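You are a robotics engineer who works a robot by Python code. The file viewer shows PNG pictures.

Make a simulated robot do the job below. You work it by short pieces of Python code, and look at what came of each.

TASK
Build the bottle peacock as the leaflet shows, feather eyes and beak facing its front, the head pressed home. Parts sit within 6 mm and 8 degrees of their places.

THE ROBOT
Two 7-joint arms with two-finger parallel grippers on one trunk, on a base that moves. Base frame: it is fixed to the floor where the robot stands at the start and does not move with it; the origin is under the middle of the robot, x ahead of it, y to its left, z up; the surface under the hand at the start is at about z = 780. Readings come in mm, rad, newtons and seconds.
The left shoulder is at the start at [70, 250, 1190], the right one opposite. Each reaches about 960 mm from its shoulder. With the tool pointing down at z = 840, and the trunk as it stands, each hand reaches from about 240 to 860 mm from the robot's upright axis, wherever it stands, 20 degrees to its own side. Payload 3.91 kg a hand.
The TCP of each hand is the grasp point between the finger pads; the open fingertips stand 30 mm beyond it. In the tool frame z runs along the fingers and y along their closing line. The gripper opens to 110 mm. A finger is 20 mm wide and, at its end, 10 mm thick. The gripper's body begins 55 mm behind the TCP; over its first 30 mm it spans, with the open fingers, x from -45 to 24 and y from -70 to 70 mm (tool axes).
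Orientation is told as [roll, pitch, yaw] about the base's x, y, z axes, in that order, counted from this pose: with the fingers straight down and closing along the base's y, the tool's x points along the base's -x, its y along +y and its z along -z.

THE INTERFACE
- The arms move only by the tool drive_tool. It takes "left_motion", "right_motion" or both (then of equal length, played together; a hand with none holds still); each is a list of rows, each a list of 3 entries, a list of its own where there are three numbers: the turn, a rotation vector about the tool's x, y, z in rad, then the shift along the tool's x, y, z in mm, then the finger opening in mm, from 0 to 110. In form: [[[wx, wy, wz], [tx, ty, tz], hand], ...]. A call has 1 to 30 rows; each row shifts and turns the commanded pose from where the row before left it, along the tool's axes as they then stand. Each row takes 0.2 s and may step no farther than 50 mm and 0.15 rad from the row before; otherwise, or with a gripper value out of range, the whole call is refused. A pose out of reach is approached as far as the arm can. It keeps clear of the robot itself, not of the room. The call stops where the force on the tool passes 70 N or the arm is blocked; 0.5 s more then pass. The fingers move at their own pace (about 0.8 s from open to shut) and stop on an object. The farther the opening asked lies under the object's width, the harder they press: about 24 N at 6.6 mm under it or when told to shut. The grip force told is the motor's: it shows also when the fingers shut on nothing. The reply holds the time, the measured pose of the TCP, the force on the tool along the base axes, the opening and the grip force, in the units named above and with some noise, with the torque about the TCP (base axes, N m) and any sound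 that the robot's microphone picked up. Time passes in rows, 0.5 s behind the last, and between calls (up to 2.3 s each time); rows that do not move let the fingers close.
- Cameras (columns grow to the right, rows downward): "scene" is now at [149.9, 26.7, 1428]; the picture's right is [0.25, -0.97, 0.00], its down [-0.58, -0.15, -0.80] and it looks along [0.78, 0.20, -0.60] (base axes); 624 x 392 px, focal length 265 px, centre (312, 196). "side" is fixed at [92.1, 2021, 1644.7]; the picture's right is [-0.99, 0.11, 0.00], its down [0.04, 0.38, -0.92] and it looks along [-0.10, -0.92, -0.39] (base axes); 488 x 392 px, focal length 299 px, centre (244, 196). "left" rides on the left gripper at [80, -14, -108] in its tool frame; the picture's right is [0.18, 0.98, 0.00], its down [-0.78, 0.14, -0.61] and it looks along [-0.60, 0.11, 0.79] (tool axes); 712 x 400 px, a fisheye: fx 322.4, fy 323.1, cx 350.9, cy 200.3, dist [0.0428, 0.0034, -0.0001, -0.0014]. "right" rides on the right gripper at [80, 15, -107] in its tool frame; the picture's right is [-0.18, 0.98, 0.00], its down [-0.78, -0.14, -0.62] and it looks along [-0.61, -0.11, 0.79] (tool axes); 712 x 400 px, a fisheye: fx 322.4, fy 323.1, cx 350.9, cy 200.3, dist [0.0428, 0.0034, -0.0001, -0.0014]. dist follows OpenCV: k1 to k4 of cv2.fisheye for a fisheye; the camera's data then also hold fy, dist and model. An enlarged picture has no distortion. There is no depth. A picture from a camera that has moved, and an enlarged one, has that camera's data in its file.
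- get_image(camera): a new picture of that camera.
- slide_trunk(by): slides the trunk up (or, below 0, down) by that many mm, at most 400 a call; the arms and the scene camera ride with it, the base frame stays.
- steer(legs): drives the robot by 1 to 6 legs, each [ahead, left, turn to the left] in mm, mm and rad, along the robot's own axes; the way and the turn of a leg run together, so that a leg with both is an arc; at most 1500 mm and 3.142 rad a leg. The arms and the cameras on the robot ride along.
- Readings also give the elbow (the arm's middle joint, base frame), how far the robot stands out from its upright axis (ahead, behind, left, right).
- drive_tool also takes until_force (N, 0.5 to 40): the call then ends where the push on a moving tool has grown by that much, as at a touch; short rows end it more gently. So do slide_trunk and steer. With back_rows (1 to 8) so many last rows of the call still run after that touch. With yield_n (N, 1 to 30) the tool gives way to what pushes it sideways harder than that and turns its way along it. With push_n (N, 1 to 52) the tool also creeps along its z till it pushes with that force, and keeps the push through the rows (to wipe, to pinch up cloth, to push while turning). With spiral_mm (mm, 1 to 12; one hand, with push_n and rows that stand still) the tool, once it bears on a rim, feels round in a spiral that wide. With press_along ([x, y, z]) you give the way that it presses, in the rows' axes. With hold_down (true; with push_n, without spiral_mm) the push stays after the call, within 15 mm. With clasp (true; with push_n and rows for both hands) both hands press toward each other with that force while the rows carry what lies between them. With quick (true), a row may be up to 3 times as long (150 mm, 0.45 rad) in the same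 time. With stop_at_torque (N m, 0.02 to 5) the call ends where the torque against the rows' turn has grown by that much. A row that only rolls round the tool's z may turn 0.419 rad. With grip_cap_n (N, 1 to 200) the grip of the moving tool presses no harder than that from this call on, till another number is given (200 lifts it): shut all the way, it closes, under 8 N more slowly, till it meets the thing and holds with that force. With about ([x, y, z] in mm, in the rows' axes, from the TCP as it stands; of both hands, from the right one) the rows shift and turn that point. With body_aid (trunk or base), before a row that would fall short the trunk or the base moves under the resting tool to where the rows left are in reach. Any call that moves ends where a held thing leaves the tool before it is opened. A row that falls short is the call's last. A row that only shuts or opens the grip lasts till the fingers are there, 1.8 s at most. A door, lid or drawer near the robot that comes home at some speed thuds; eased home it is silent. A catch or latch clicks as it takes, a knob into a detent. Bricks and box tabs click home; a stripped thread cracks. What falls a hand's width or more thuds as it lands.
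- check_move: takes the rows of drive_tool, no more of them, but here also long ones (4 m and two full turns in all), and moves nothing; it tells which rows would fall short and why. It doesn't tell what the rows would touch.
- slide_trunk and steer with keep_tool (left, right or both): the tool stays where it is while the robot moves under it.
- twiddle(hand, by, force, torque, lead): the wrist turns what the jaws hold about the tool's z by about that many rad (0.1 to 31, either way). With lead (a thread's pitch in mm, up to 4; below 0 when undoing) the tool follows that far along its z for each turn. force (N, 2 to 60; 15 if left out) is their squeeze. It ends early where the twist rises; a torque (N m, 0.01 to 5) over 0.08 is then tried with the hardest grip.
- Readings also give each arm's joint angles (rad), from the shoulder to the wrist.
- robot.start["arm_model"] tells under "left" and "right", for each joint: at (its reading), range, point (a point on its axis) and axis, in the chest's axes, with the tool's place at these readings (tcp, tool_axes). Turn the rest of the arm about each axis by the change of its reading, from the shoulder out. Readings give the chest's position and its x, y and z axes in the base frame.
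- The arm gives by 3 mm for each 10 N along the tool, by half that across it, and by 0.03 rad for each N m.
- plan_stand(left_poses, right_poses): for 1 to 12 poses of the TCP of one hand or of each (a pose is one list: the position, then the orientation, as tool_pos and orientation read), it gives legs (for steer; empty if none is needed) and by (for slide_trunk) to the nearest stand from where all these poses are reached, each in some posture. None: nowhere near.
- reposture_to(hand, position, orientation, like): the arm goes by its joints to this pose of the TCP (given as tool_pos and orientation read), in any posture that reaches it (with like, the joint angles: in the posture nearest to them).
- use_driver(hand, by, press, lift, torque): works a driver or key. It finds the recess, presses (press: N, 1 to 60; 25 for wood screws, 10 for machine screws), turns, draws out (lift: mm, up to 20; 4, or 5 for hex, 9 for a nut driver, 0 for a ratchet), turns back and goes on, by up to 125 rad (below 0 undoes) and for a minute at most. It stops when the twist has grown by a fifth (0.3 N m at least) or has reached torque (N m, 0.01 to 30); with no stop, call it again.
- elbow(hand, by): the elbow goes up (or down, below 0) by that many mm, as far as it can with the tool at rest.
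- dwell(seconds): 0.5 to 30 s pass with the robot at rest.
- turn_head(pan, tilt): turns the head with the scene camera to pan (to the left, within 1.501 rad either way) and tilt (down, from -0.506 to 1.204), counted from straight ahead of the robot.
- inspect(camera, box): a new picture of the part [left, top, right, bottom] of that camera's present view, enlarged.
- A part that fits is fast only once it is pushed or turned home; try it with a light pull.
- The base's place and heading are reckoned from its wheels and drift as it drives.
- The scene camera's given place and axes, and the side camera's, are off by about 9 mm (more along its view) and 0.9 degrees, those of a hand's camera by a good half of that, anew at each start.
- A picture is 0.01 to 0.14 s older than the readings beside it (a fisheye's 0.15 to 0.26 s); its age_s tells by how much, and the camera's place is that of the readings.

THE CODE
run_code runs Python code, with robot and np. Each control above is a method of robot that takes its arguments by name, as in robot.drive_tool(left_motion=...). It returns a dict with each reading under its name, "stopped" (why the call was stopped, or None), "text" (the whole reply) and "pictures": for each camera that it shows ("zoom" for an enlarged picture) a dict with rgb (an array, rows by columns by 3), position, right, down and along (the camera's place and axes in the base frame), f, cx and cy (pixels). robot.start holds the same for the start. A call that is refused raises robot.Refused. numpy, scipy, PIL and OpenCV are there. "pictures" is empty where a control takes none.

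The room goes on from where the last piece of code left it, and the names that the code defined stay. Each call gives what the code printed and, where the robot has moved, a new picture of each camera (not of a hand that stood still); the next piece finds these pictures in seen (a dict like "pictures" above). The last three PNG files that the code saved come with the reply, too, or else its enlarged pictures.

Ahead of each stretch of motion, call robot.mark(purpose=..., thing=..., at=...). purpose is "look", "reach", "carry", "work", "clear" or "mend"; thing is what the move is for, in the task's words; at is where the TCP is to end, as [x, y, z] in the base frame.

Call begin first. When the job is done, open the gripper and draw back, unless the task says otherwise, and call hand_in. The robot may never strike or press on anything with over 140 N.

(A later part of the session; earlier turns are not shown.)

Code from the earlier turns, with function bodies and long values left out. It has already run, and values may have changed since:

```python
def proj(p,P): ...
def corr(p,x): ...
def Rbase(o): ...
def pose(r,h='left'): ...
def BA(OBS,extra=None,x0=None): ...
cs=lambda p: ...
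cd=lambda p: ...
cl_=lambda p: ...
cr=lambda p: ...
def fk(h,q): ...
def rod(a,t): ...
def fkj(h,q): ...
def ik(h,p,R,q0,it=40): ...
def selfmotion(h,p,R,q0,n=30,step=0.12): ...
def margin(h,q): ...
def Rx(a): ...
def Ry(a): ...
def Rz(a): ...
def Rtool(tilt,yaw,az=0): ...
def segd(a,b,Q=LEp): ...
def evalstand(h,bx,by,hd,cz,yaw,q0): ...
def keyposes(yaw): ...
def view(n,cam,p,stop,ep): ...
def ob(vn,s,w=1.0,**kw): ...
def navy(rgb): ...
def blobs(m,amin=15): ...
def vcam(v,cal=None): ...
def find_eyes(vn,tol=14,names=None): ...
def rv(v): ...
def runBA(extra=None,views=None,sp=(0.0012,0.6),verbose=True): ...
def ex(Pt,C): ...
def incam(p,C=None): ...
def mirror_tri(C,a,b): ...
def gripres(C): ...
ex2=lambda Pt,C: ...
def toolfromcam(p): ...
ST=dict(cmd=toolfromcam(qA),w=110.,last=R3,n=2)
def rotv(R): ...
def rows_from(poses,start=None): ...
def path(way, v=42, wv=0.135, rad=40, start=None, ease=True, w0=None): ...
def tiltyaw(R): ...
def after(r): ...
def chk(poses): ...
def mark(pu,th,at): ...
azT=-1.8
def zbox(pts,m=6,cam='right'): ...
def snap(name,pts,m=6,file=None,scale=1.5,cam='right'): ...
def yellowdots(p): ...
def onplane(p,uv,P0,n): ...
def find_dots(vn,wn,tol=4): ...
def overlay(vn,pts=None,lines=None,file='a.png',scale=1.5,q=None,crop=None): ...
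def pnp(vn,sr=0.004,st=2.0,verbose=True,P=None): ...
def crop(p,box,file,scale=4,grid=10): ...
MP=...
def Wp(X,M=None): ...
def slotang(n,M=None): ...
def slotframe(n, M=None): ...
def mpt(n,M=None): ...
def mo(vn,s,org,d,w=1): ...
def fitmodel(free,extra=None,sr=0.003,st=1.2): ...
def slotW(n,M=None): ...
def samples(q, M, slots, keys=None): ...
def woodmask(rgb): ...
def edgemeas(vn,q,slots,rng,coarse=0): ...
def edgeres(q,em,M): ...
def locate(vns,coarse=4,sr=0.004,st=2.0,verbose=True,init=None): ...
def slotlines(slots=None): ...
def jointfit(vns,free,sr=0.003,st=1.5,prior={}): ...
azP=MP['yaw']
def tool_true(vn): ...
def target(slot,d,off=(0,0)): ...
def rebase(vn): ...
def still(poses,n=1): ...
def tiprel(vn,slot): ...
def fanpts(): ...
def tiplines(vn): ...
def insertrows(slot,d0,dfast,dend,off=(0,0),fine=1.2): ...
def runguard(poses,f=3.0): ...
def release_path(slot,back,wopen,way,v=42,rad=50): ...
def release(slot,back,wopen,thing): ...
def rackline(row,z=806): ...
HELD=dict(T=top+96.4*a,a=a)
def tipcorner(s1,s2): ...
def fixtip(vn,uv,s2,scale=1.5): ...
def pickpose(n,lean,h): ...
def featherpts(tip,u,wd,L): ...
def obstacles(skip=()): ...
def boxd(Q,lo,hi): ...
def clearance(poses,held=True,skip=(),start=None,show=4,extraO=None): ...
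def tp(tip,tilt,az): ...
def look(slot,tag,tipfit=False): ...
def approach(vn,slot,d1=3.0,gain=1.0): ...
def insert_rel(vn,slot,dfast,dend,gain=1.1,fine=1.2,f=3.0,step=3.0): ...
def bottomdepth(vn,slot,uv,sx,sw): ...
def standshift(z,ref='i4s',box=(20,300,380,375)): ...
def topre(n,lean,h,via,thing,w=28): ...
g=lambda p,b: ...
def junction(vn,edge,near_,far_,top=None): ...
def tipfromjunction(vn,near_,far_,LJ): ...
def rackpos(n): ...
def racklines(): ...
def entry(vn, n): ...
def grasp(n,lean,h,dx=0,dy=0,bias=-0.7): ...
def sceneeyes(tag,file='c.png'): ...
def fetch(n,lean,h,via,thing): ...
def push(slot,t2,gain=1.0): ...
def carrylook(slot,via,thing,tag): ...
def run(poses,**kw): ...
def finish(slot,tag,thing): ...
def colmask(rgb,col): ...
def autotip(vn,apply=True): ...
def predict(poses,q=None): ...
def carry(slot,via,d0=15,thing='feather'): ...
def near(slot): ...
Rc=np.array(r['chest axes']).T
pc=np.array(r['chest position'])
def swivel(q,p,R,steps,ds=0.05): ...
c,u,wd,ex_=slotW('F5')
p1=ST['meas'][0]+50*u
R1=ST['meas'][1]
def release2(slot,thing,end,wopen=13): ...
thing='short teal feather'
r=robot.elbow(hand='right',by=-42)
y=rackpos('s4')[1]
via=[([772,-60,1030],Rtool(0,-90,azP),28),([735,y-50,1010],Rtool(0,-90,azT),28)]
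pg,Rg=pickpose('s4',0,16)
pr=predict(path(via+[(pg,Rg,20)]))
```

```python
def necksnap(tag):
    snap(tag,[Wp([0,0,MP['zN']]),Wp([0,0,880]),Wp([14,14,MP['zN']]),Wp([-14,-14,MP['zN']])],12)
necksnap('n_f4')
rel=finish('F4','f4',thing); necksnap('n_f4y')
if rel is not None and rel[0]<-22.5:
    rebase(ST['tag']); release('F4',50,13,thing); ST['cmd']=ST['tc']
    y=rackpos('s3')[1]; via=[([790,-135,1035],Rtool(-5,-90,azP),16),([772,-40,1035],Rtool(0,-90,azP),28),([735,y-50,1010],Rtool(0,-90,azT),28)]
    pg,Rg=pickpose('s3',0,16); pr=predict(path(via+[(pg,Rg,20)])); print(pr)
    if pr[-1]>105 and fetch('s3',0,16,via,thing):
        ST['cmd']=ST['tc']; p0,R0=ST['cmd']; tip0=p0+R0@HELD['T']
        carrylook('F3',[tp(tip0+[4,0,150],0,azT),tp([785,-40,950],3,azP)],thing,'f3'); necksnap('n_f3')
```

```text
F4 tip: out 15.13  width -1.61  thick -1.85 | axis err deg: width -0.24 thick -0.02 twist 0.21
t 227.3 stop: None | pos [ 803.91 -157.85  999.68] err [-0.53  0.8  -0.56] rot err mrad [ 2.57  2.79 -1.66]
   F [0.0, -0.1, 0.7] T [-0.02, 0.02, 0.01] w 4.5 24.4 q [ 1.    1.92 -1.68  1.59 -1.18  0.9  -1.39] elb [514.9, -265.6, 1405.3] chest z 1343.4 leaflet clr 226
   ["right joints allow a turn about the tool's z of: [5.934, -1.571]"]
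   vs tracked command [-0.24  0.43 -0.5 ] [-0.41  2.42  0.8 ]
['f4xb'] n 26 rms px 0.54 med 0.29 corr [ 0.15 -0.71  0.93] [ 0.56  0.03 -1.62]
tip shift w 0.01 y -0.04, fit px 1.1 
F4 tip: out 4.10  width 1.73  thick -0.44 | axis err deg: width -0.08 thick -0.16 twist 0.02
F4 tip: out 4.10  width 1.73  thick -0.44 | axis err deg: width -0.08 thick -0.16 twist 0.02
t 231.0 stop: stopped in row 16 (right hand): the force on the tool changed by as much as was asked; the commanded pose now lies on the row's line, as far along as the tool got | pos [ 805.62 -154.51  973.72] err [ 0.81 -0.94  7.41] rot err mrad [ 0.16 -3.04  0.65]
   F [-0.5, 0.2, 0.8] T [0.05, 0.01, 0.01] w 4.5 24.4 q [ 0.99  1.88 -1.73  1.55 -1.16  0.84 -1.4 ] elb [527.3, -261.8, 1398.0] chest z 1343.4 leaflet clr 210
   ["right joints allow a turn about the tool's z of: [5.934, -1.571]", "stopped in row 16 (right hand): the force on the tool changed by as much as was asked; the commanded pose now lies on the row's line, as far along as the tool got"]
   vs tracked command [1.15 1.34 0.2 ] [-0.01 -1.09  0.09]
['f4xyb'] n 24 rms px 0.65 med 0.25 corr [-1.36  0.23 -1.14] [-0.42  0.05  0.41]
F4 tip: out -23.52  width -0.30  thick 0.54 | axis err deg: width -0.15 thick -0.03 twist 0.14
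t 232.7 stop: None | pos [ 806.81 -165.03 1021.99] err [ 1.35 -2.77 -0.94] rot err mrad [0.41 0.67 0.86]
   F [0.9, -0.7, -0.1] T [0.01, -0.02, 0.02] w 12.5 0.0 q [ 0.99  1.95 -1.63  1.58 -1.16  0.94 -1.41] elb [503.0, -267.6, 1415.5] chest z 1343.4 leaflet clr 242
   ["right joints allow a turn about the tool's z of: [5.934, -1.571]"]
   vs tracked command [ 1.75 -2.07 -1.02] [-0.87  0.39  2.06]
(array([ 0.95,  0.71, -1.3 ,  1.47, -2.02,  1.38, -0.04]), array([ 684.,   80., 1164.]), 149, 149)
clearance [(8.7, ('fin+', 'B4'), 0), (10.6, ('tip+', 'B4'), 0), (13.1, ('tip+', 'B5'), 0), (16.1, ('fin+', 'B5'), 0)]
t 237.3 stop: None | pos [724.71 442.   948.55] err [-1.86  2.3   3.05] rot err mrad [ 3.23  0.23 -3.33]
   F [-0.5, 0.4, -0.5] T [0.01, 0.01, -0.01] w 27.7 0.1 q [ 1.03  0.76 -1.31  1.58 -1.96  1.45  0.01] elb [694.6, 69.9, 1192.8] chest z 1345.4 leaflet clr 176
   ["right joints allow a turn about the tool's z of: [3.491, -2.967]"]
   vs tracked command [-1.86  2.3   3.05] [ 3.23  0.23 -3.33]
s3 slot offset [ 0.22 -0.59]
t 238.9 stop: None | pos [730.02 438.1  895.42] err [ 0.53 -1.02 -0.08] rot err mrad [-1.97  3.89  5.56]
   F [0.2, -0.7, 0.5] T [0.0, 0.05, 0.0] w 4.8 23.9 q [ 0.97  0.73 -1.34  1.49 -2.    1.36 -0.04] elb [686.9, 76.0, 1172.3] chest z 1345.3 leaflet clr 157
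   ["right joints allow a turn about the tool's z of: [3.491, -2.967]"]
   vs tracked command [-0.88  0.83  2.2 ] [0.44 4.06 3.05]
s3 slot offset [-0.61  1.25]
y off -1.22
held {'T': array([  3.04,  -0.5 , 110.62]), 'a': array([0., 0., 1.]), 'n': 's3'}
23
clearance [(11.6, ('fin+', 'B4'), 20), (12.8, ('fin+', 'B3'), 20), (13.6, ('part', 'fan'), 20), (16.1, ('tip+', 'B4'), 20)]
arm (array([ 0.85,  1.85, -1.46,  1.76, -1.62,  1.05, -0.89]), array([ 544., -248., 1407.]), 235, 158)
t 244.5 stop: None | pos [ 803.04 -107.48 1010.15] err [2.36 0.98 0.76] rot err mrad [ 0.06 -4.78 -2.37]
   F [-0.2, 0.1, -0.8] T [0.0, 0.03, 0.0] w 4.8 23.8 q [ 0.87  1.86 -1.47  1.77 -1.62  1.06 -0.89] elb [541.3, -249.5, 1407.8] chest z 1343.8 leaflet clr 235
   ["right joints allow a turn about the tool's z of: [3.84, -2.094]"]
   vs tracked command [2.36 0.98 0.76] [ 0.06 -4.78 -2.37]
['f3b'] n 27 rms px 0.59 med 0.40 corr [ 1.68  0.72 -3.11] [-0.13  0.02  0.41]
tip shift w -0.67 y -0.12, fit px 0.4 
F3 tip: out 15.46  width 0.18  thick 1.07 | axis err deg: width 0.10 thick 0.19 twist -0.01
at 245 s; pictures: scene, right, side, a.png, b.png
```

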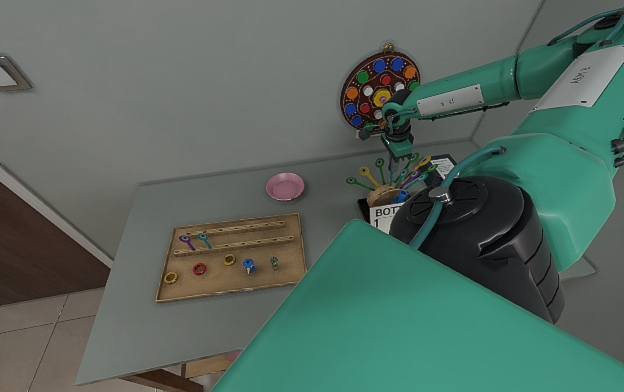

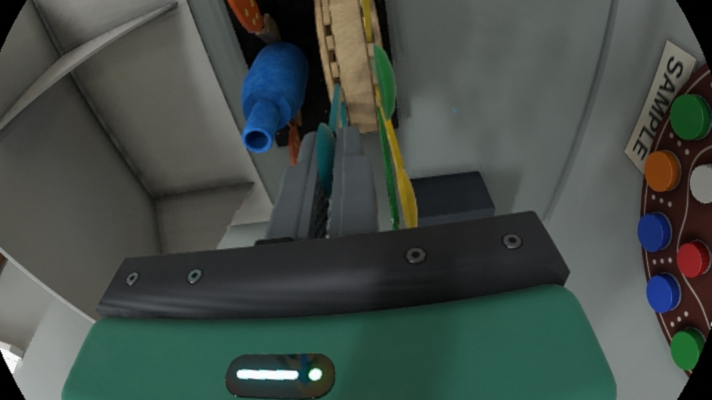

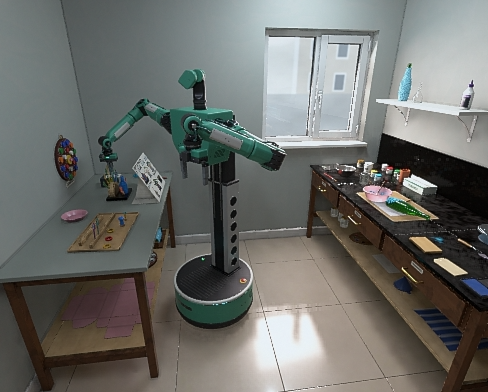

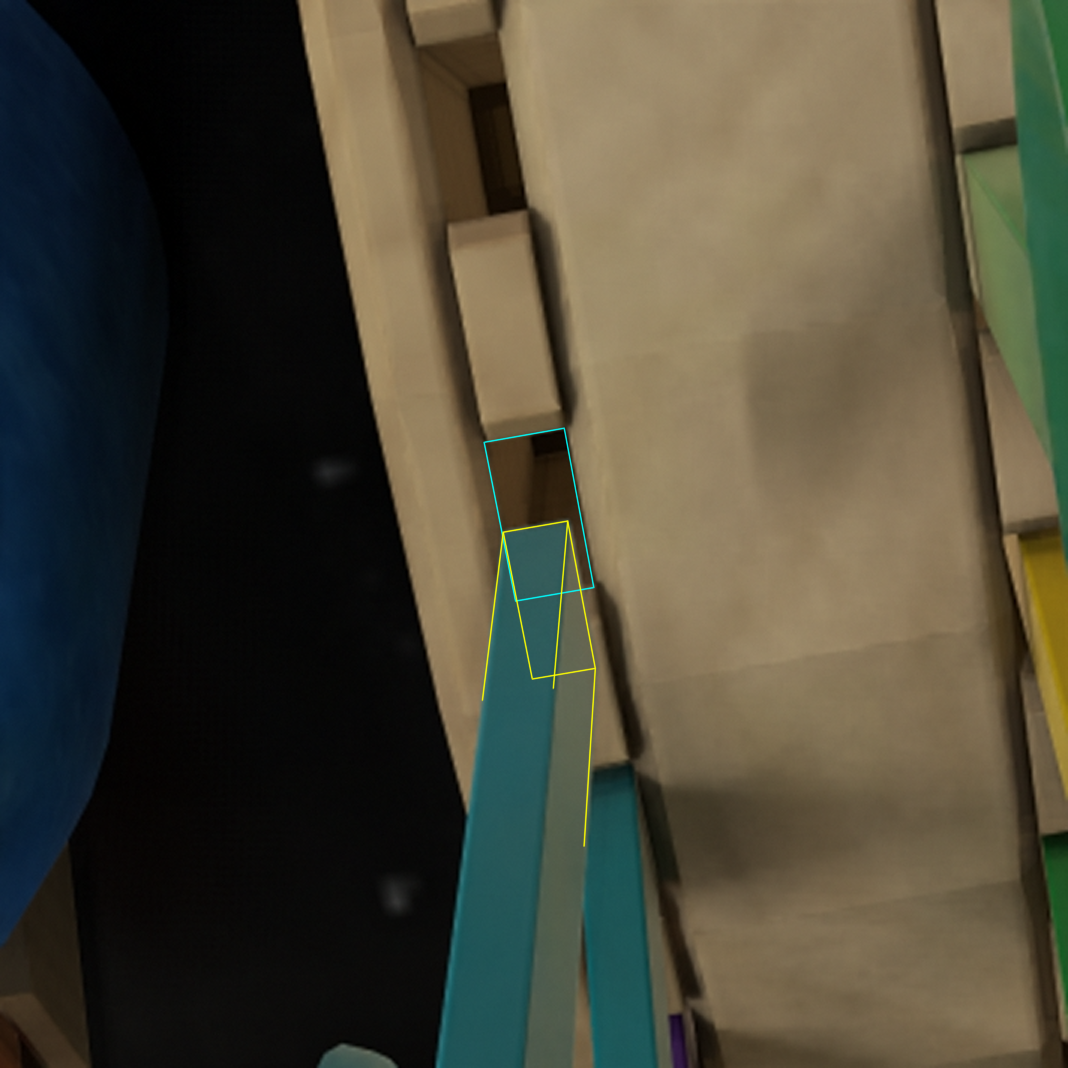

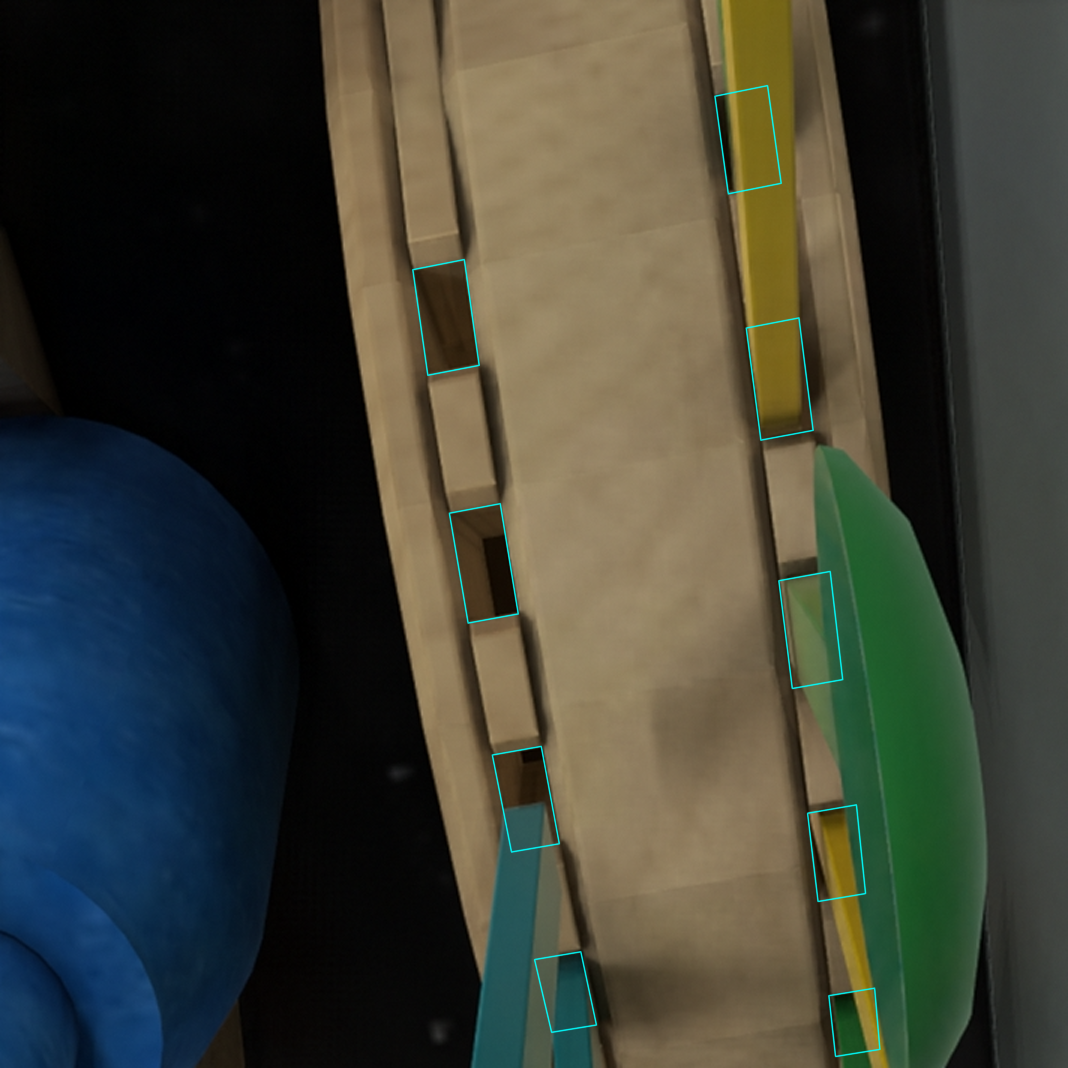

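```python
def traysnap(tag):
    t,R=ST['meas']
    for k,c in [('A',[654,605,792]),('B',[669.5,524,792]),('C',[685,433,792])]:
        try:
            uv=proj(ST['pic'],np.array([c],float))[0]
            if 40<uv[0]<670 and 25<uv[1]<330: snap(tag+k,[np.array(c)+d for d in ([25,25,0],[-25,-25,0],[25,-25,0],[-25,25,0])],6); print('ring',k,'seen')
        except Exception as e: print('ring',k,e)
def fetch(n,lean,h,via,thing):
    r=topre(n,lean,h,via,thing)
    if not r or r['stopped']: return False
    dx,dy=entry('pre'+n,n); traysnap('rpre'+n)
    if abs(dx)>5 or abs(dy)>4 or (dx==0 and dy==0): print('check picture'); return False
    ok=grasp(n,lean,h,dx,dy,bias=0.2); traysnap('rg'+n); return ok
rel=finish('F3','f3',thing); necksnap('n_f3y')
if rel is not None and rel[0]<-22.5:
    rebase(ST['tag']); release('F3',50,13,thing); ST['cmd']=ST['tc']
    thing='short purple feather'
    y=rackpos('s1')[1]; via=[([788,-75,1032],Rtool(7,-90,azP),16),([770,20,1030],Rtool(0,-90,azP),28),([735,y-50,1010],Rtool(0,-90,azT),28)]
    pg,Rg=pickpose('s1',0,16); pr=predict(path(via+[(pg,Rg,20)])); print(pr)
    if pr[-1]>105 and fetch('s1',0,16,via,thing):
        ST['cmd']=ST['tc']; p0,R0=ST['cmd']; tip0=p0+R0@HELD['T']
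        carrylook('F2',[tp(tip0+[4,-10,150],0,azT),tp([780,20,945],15,azP)],thing,'f2'); necksnap('n_f2')
```

```text
F3 tip: out 15.46  width 0.18  thick 1.07 | axis err deg: width 0.10 thick 0.19 twist -0.01
t 245.5 stop: None | pos [ 801.21 -109.33  998.42] err [-0.93  0.27  0.49] rot err mrad [-1.26  1.26 -2.39]
   F [-0.1, 0.6, 0.8] T [0.02, -0.04, -0.01] w 4.8 23.3 q [ 0.85  1.84 -1.49  1.75 -1.63  1.03 -0.88] elb [542.7, -246.7, 1403.1] chest z 1343.8 leaflet clr 226
   ["right joints allow a turn about the tool's z of: [3.84, -2.094]"]
   vs tracked command [0.8  0.85 0.65] [ 0.59 -0.77 -1.47]
['f3xb'] n 23 rms px 0.92 med 0.29 corr [ 1.84 -1.38  2.17] [ 0.48 -0.97 -0.88]
tip shift w -0.03 y -0.01, fit px 0.5 
F3 tip: out 3.99  width 1.74  thick -0.32 | axis err deg: width 0.13 thick 0.13 twist -0.28
F3 tip: out 3.99  width 1.74  thick -0.32 | axis err deg: width 0.13 thick 0.13 twist -0.28
t 249.1 stop: stopped in row 16 (right hand): the force on the tool changed by as much as was asked; the commanded pose now lies on the row's line, as far along as the tool got | pos [ 800.79 -115.42  970.41] err [-1.5  -0.78  6.4 ] rot err mrad [ 0.29 -0.7   1.77]
   F [0.8, 0.0, -0.7] T [0.07, 0.0, 0.03] w 4.8 24.0 q [ 0.83  1.81 -1.52  1.71 -1.63  0.96 -0.89] elb [556.7, -239.3, 1395.8] chest z 1343.8 leaflet clr 210
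   ["right joints allow a turn about the tool's z of: [3.84, -2.094]", "stopped in row 16 (right hand): the force on the tool changed by as much as was asked; the commanded pose now lies on the row's line, as far along as the tool got"]
   vs tracked command [-0.34  0.37 -0.06] [ 2.55 -2.13 -1.78]
['f3xyb'] n 21 rms px 0.62 med 0.28 corr [ 1.21  1.08 -1.97] [ 0.77 -0.71 -0.25]
F3 tip: out -24.90  width -0.74  thick -0.44 | axis err deg: width 0.22 thick 0.17 twist -0.06
t 250.8 stop: None | pos [ 801.34 -107.43 1022.02] err [-0.15 -0.04  2.59] rot err mrad [-1.35 -0.4  -2.59]
   F [-0.6, -1.1, -0.1] T [0.02, -0.02, -0.01] w 13.0 0.0 q [ 0.84  1.88 -1.43  1.78 -1.61  1.07 -0.9 ] elb [538.2, -249.7, 1412.8] chest z 1343.8 leaflet clr 242
   ["right joints allow a turn about the tool's z of: [3.84, -2.094]"]
   vs tracked command [0.53 0.72 2.14] [ 1.78 -1.47 -1.76]
(array([ 1.04,  0.45, -1.33,  1.15, -2.  ,  1.38, -0.1 ]), array([ 667.,  187., 1163.]), 204, 195)
clearance [(11.9, ('fin+', 'B3'), 0), (12.3, ('fin+', 'B4'), 0), (12.6, ('tip+', 'B3'), 0), (12.7, ('tip+', 'B4'), 0)]
t 255.6 stop: None | pos [725.73 540.81 947.75] err [-3.53 -2.89  2.25] rot err mrad [0.81 1.07 4.35]
   F [-0.1, -0.3, 0.1] T [0.01, 0.0, 0.0] w 27.6 0.1 q [ 1.1   0.51 -1.33  1.3  -1.96  1.46 -0.03] elb [682.9, 172.0, 1187.0] chest z 1343.4 leaflet clr 212
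   ["right joints allow a turn about the tool's z of: [3.491, -2.967]"]
   vs tracked command [-3.53 -2.89  2.25] [0.81 1.07 4.35]
s1 slot offset [ 0.88 -2.53]
ring A seen
ring B seen
ring C seen
t 257.3 stop: None | pos [734.03 542.3  893.53] err [ 1.19  1.13 -1.97] rot err mrad [0.23 2.71 1.55]
   F [-1.3, 0.4, 0.0] T [0.03, 0.08, 0.03] w 4.6 23.8 q [ 1.05  0.47 -1.35  1.18 -1.99  1.37 -0.09] elb [671.5, 185.2, 1164.6] chest z 1343.4 leaflet clr 204
   ["right joints allow a turn about the tool's z of: [3.491, -2.967]"]
   vs tracked command [-1.49 -0.98 -0.29] [0.84 3.51 4.81]
s1 slot offset [ 1.82 -0.26]
y off -0.20
held {'T': array([  1.11,  -0.5 , 108.73]), 'a': array([-0.,  0.,  1.]), 'n': 's1'}
ring A seen
ring B seen
ring C seen
24
clearance [(11.6, ('fin+', 'B3'), 21), (12.1, ('fin+', 'B2'), 21), (13.6, ('part', 'fan'), 21), (16.1, ('tip+', 'B3'), 21)]
arm (array([ 0.89,  1.66, -1.44,  1.82, -1.93,  1.39, -0.57]), array([ 592., -215., 1354.]), 211, 207)
t 262.8 stop: None | pos [797.97 -48.09 995.52] err [-0.47  4.57  4.57] rot err mrad [ 5.36  0.55 -2.  ]
   F [0.2, 0.2, -1.6] T [-0.04, -0.02, 0.03] w 4.6 24.4 q [ 0.84  1.67 -1.38  1.83 -1.92  1.4  -0.56] elb [590.7, -216.5, 1359.4] chest z 1341.1 leaflet clr 211
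   ["right joints allow a turn about the tool's z of: [3.491, -2.443]"]
   vs tracked command [-0.47  4.57  4.57] [ 5.36  0.55 -2.  ]
['f2b'] n 21 rms px 0.77 med 0.33 corr [1.04 0.26 1.04] [ 0.82 -1.18  1.39]
tip shift w -0.27 y -0.03, fit px 0.5 
F2 tip: out 19.20  width 2.63  thick -0.96 | axis err deg: width 0.36 thick -0.01 twist -0.13
at 263 s; pictures: scene, right, side, a.png, b.png
```

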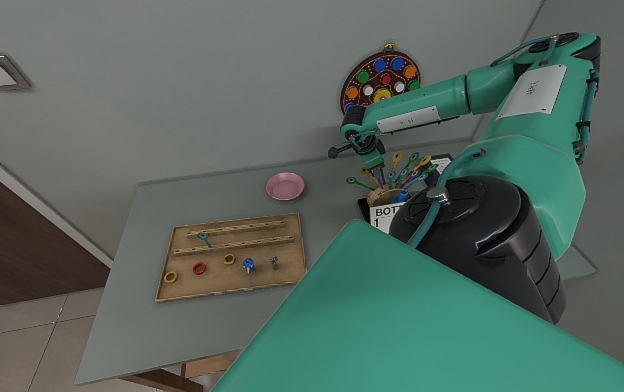

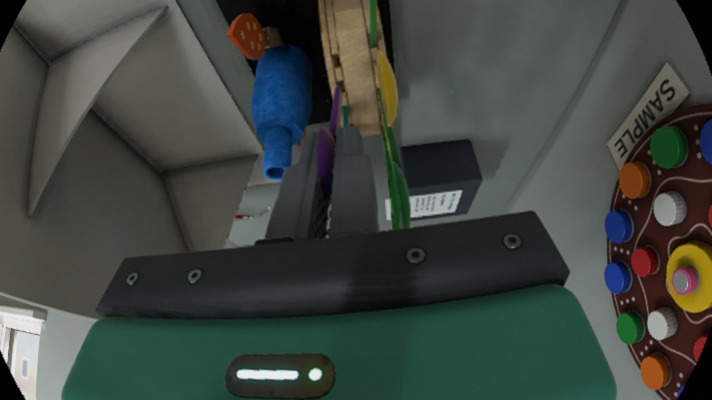

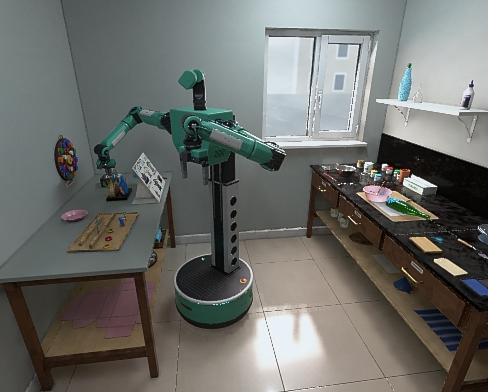

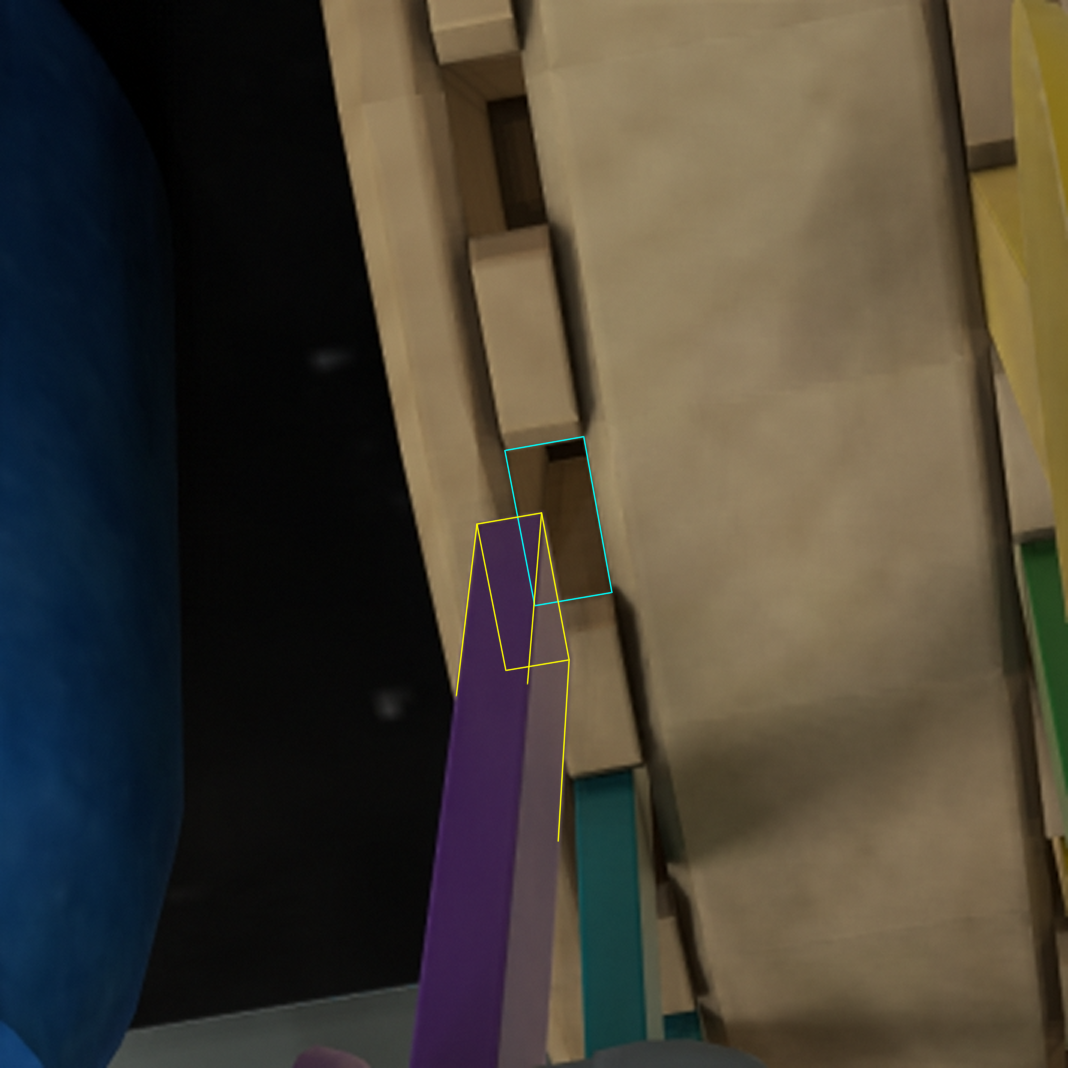

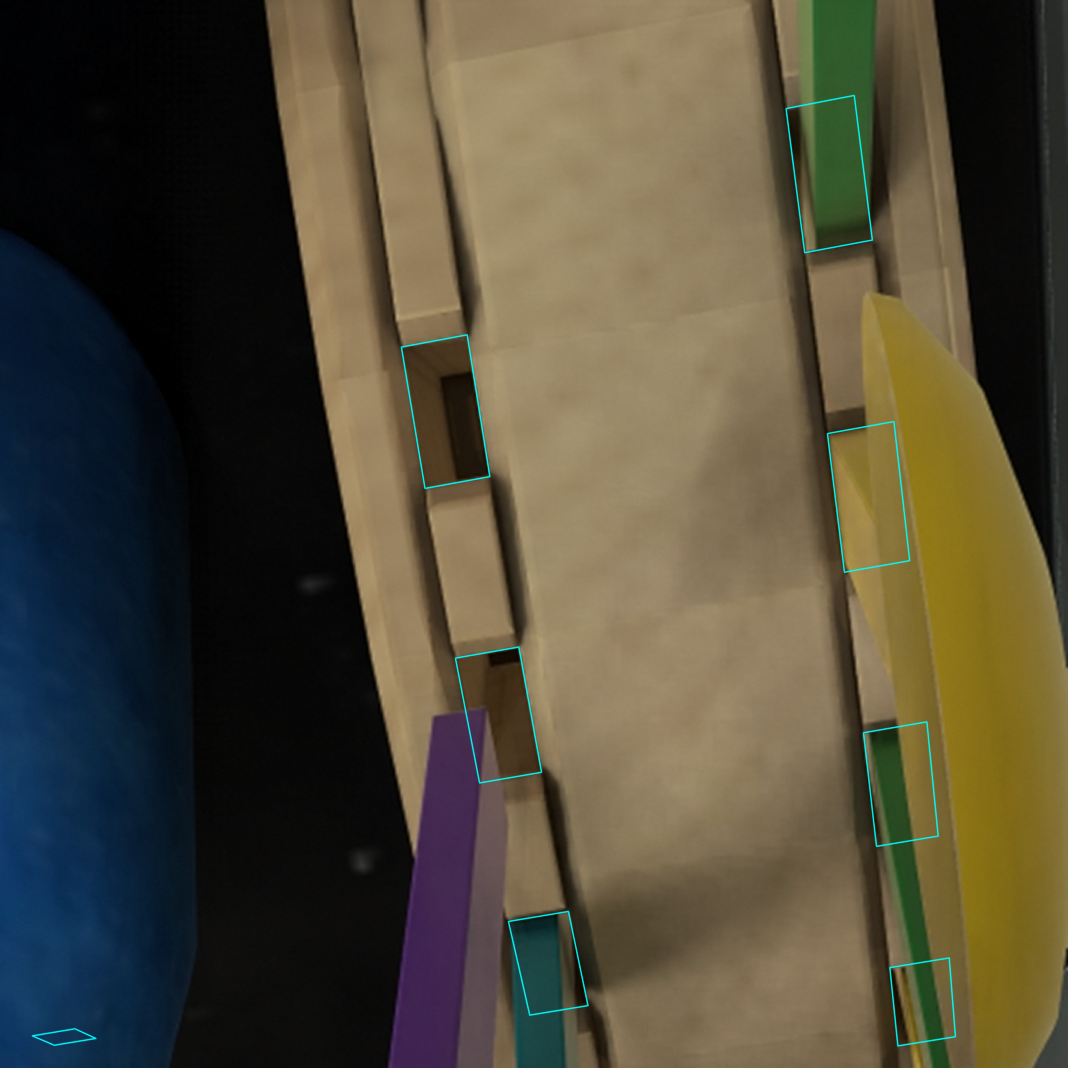

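```python
rel=finish('F2','f2',thing); necksnap('n_f2y')
if rel is not None and rel[0]<-22.5:
    rebase(ST['tag']); release('F2',50,13,thing); ST['cmd']=ST['tc']
    thing='short teal feather'
    y=rackpos('s2')[1]; via=[([786,-5,1012],Rtool(20,-90,azP),16),([768,90,1015],Rtool(8,-90,azP),28),([735,y-50,1005],Rtool(0,-90,azT),28)]
    pg,Rg=pickpose('s2',0,16); pr=predict(path(via+[(pg,Rg,20)])); print(pr)
    if pr[-1]>105 and fetch('s2',0,16,via,thing):
        ST['cmd']=ST['tc']; p0,R0=ST['cmd']; tip0=p0+R0@HELD['T']
        carrylook('F1',[tp(tip0+[4,-15,130],0,azT),tp([782,40,925],32,azP)],thing,'f1')
```

```text
F2 tip: out 19.20  width 2.63  thick -0.96 | axis err deg: width 0.36 thick -0.01 twist -0.13
t 263.7 stop: None | pos [799.1  -57.91 980.14] err [-0.94 -0.34 -0.43] rot err mrad [-1.07  1.36  1.38]
   F [-0.7, -0.4, 0.2] T [0.02, 0.0, -0.01] w 4.6 23.8 q [ 0.81  1.66 -1.4   1.81 -1.93  1.35 -0.57] elb [590.9, -213.9, 1358.9] chest z 1341.1 leaflet clr 203
   ["right joints allow a turn about the tool's z of: [3.491, -2.443]"]
   vs tracked command [-0.39  2.41  1.22] [ 3.88  0.61 -0.28]
['f2xb'] n 16 rms px 0.56 med 0.30 corr [ 1.21 -1.17  1.88] [-0.21 -0.65 -1.5 ]
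tip shift w 0.00 y -0.01, fit px 0.5 
F2 tip: out 3.68  width 1.94  thick -1.21 | axis err deg: width 0.37 thick -0.02 twist -0.15
check before inserting
at 264 s; pictures: scene, right, side, a.png
```

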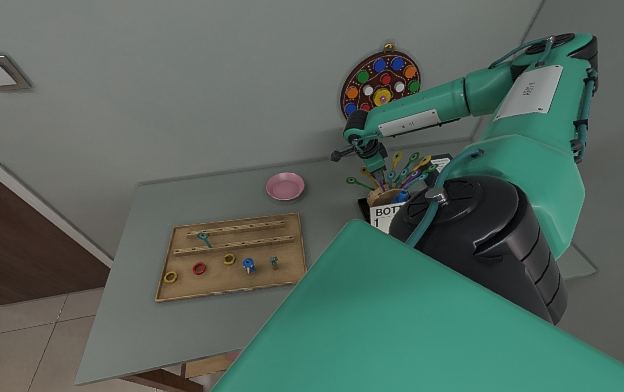

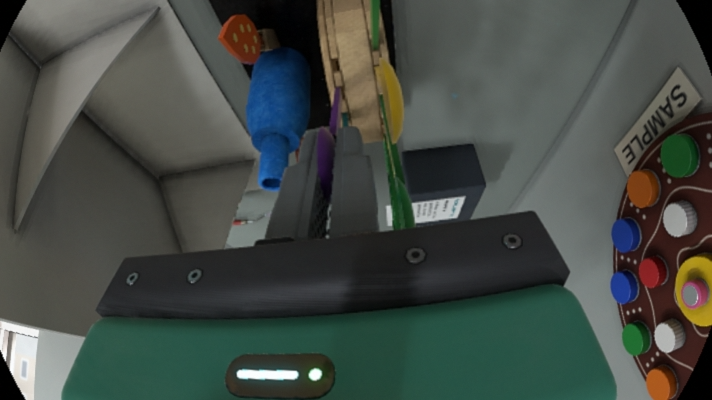

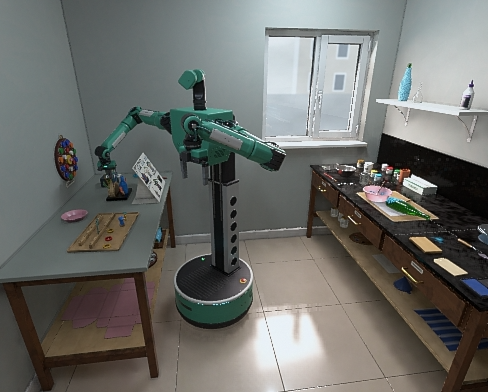

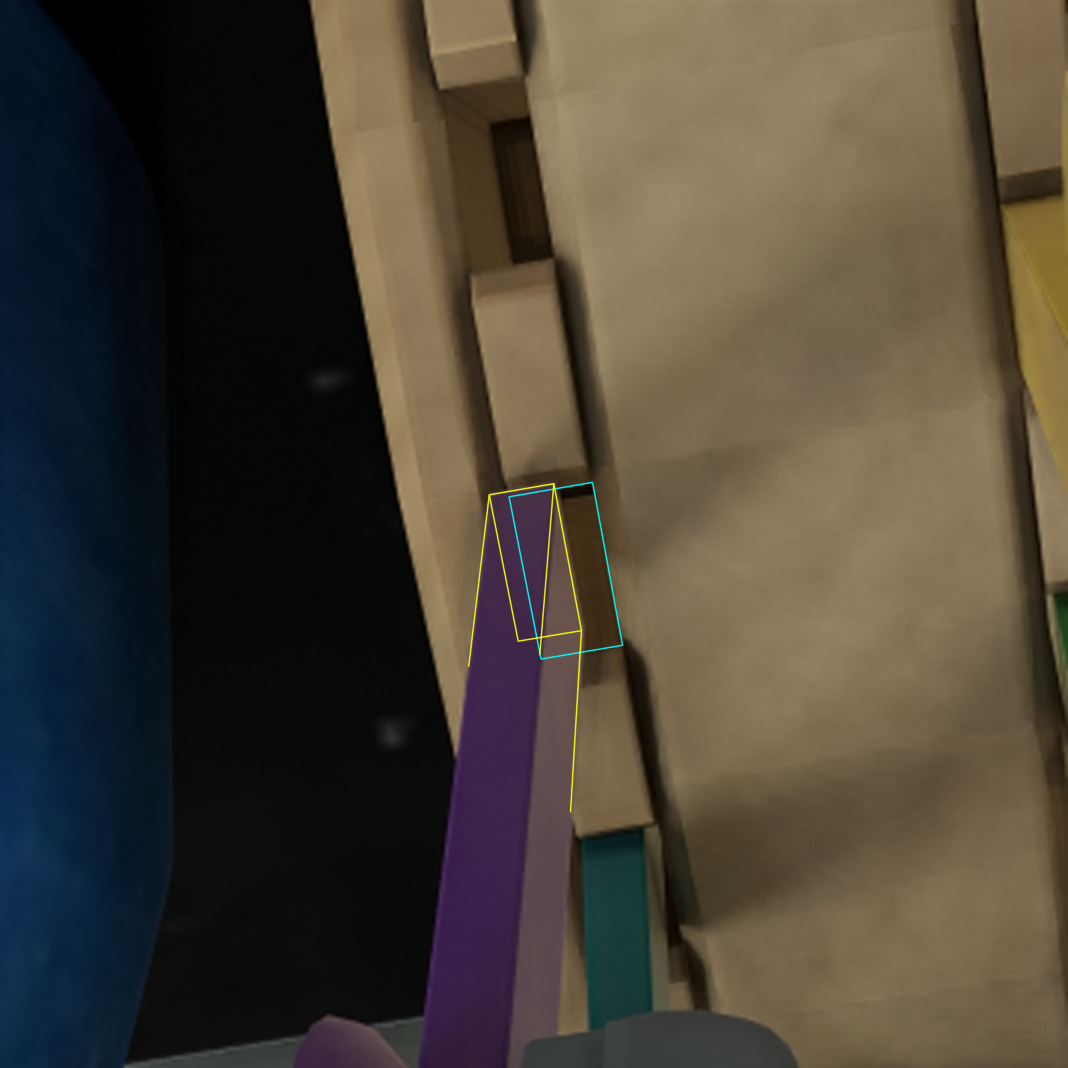

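```python
rel=push('F2','f2x',0.95); necksnap('n_f2y')
if rel is not None and rel[0]<-22.5:
    rebase(ST['tag']); release('F2',50,13,thing); ST['cmd']=ST['tc']
    thing='short teal feather'
    y=rackpos('s2')[1]; via=[([786,-5,1012],Rtool(20,-90,azP),16),([768,90,1015],Rtool(8,-90,azP),28),([735,y-50,1005],Rtool(0,-90,azT),28)]
    pg,Rg=pickpose('s2',0,16); pr=predict(path(via+[(pg,Rg,20)])); print(pr)
    if pr[-1]>105 and fetch('s2',0,16,via,thing):
        ST['cmd']=ST['tc']; p0,R0=ST['cmd']; tip0=p0+R0@HELD['T']
        carrylook('F1',[tp(tip0+[4,-15,130],0,azT),tp([782,40,925],32,azP)],thing,'f1')
```

```text
F2 tip: out 3.68  width 1.94  thick -1.21 | axis err deg: width 0.37 thick -0.02 twist -0.15
t 267.0 stop: stopped in row 14 (right hand): the force on the tool changed by as much as was asked; the commanded pose now lies on the row's line, as far along as the tool got | pos [799.31 -72.97 956.77] err [-1.46 -0.35  7.02] rot err mrad [-0.53  2.74  1.76]
   F [0.3, 1.7, -0.5] T [0.12, -0.03, -0.01] w 4.6 24.0 q [ 0.78  1.65 -1.42  1.76 -1.94  1.28 -0.58] elb [595.8, -212.2, 1354.6] chest z 1341.1 leaflet clr 191
   ["right joints allow a turn about the tool's z of: [3.491, -2.443]", "stopped in row 14 (right hand): the force on the tool changed by as much as was asked; the commanded pose now lies on the row's line, as far along as the tool got"]
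   vs tracked command [-1.76 -0.36  0.14] [ 3.58  1.92 -0.25]
['f2xyb'] n 11 rms px 0.44 med 0.11 corr [1.58 0.31 0.63] [ 0.7  -1.99 -1.45]
F2 tip: out -24.78  width -0.61  thick -0.46 | axis err deg: width 0.43 thick -0.07 twist -0.01
t 268.7 stop: None | pos [ 801.67  -51.31 1001.54] err [ 2.14 -2.06  0.88] rot err mrad [-10.26   3.48   0.1 ]
   F [0.5, -0.1, 0.2] T [0.02, -0.01, 0.01] w 13.0 0.1 q [ 0.82  1.67 -1.35  1.83 -1.92  1.41 -0.58] elb [591.3, -218.7, 1360.3] chest z 1341.1 leaflet clr 217
   ["right joints allow a turn about the tool's z of: [3.491, -2.443]"]
   vs tracked command [ 1.93 -0.33 -0.16] [-6.08  4.04 -0.  ]
(array([ 0.99,  0.58, -1.3 ,  1.33, -2.02,  1.4 , -0.06]), array([ 678.,  132., 1158.]), 167, 167)
clearance [(10.2, ('fin+', 'B3'), 0), (10.7, ('fin+', 'B2'), 0), (11.1, ('tip+', 'B2'), 0), (11.1, ('tip+', 'B3'), 0)]
t 273.0 stop: None | pos [727.51 490.66 945.24] err [-0.4  -1.04 -0.26] rot err mrad [-4.71 -2.05  2.47]
   F [-0.5, 0.7, 0.6] T [0.01, -0.01, 0.02] w 27.8 0.0 q [ 1.05  0.63 -1.29  1.45 -1.98  1.48 -0.01] elb [690.7, 120.5, 1181.4] chest z 1341.7 leaflet clr 182
   ["right joints allow a turn about the tool's z of: [3.491, -2.967]"]
   vs tracked command [-0.4  -1.04 -0.26] [-4.71 -2.05  2.47]
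s2 slot offset [ 2.7  -1.24]
ring B seen
ring C seen
t 274.6 stop: None | pos [732.81 491.46 894.41] err [-0.49  1.   -1.09] rot err mrad [1.59 2.34 0.88]
   F [-0.3, -0.5, 0.4] T [0.03, 0.01, 0.04] w 4.8 24.6 q [ 1.    0.6  -1.32  1.35 -2.01  1.39 -0.06] elb [680.3, 126.8, 1157.6] chest z 1341.7 leaflet clr 168
   ["right joints allow a turn about the tool's z of: [3.491, -2.967]"]
   vs tracked command [-0.72  0.05 -1.27] [-1.94  0.8   2.73]
s2 slot offset [2.16 0.5 ]
y off -0.01
held {'T': array([  0.56,  -0.5 , 109.62]), 'a': array([-0.,  0.,  1.]), 'n': 's2'}
ring B seen
ring C seen
21
clearance [(11.7, ('fin+', 'B2'), 18), (12.0, ('fin+', 'B1'), 18), (13.6, ('part', 'fan'), 18), (16.1, ('tip+', 'B2'), 18)]
arm (array([ 0.92,  1.41, -1.5 ,  1.75, -2.1 ,  1.71, -0.4 ]), array([ 644., -156., 1293.]), 176, 171)
t 279.6 stop: None | pos [793.91  -4.05 959.71] err [-2.6   0.46 -0.09] rot err mrad [ 6.42  2.09 -1.5 ]
   F [-0.2, 0.6, 0.1] T [-0.02, 0.0, -0.01] w 4.8 24.0 q [ 0.88  1.42 -1.46  1.76 -2.1   1.71 -0.4 ] elb [640.2, -159.4, 1297.9] chest z 1342.2 leaflet clr 174
   ["right joints allow a turn about the tool's z of: [3.316, -2.618]"]
   vs tracked command [-2.6   0.46 -0.09] [ 6.42  2.09 -1.5 ]
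['f1b'] n 6 rms px 0.12 med 0.05 corr [1.18 0.45 0.52] [ 0.77 -1.35 -0.43]
tip shift w -0.36 y -0.06, fit px 2.0 
F1 tip: out 14.74  width 2.25  thick -3.25 | axis err deg: width 0.43 thick -0.09 twist 0.00
at 280 s; pictures: scene, right, side, a.png, b.png
```

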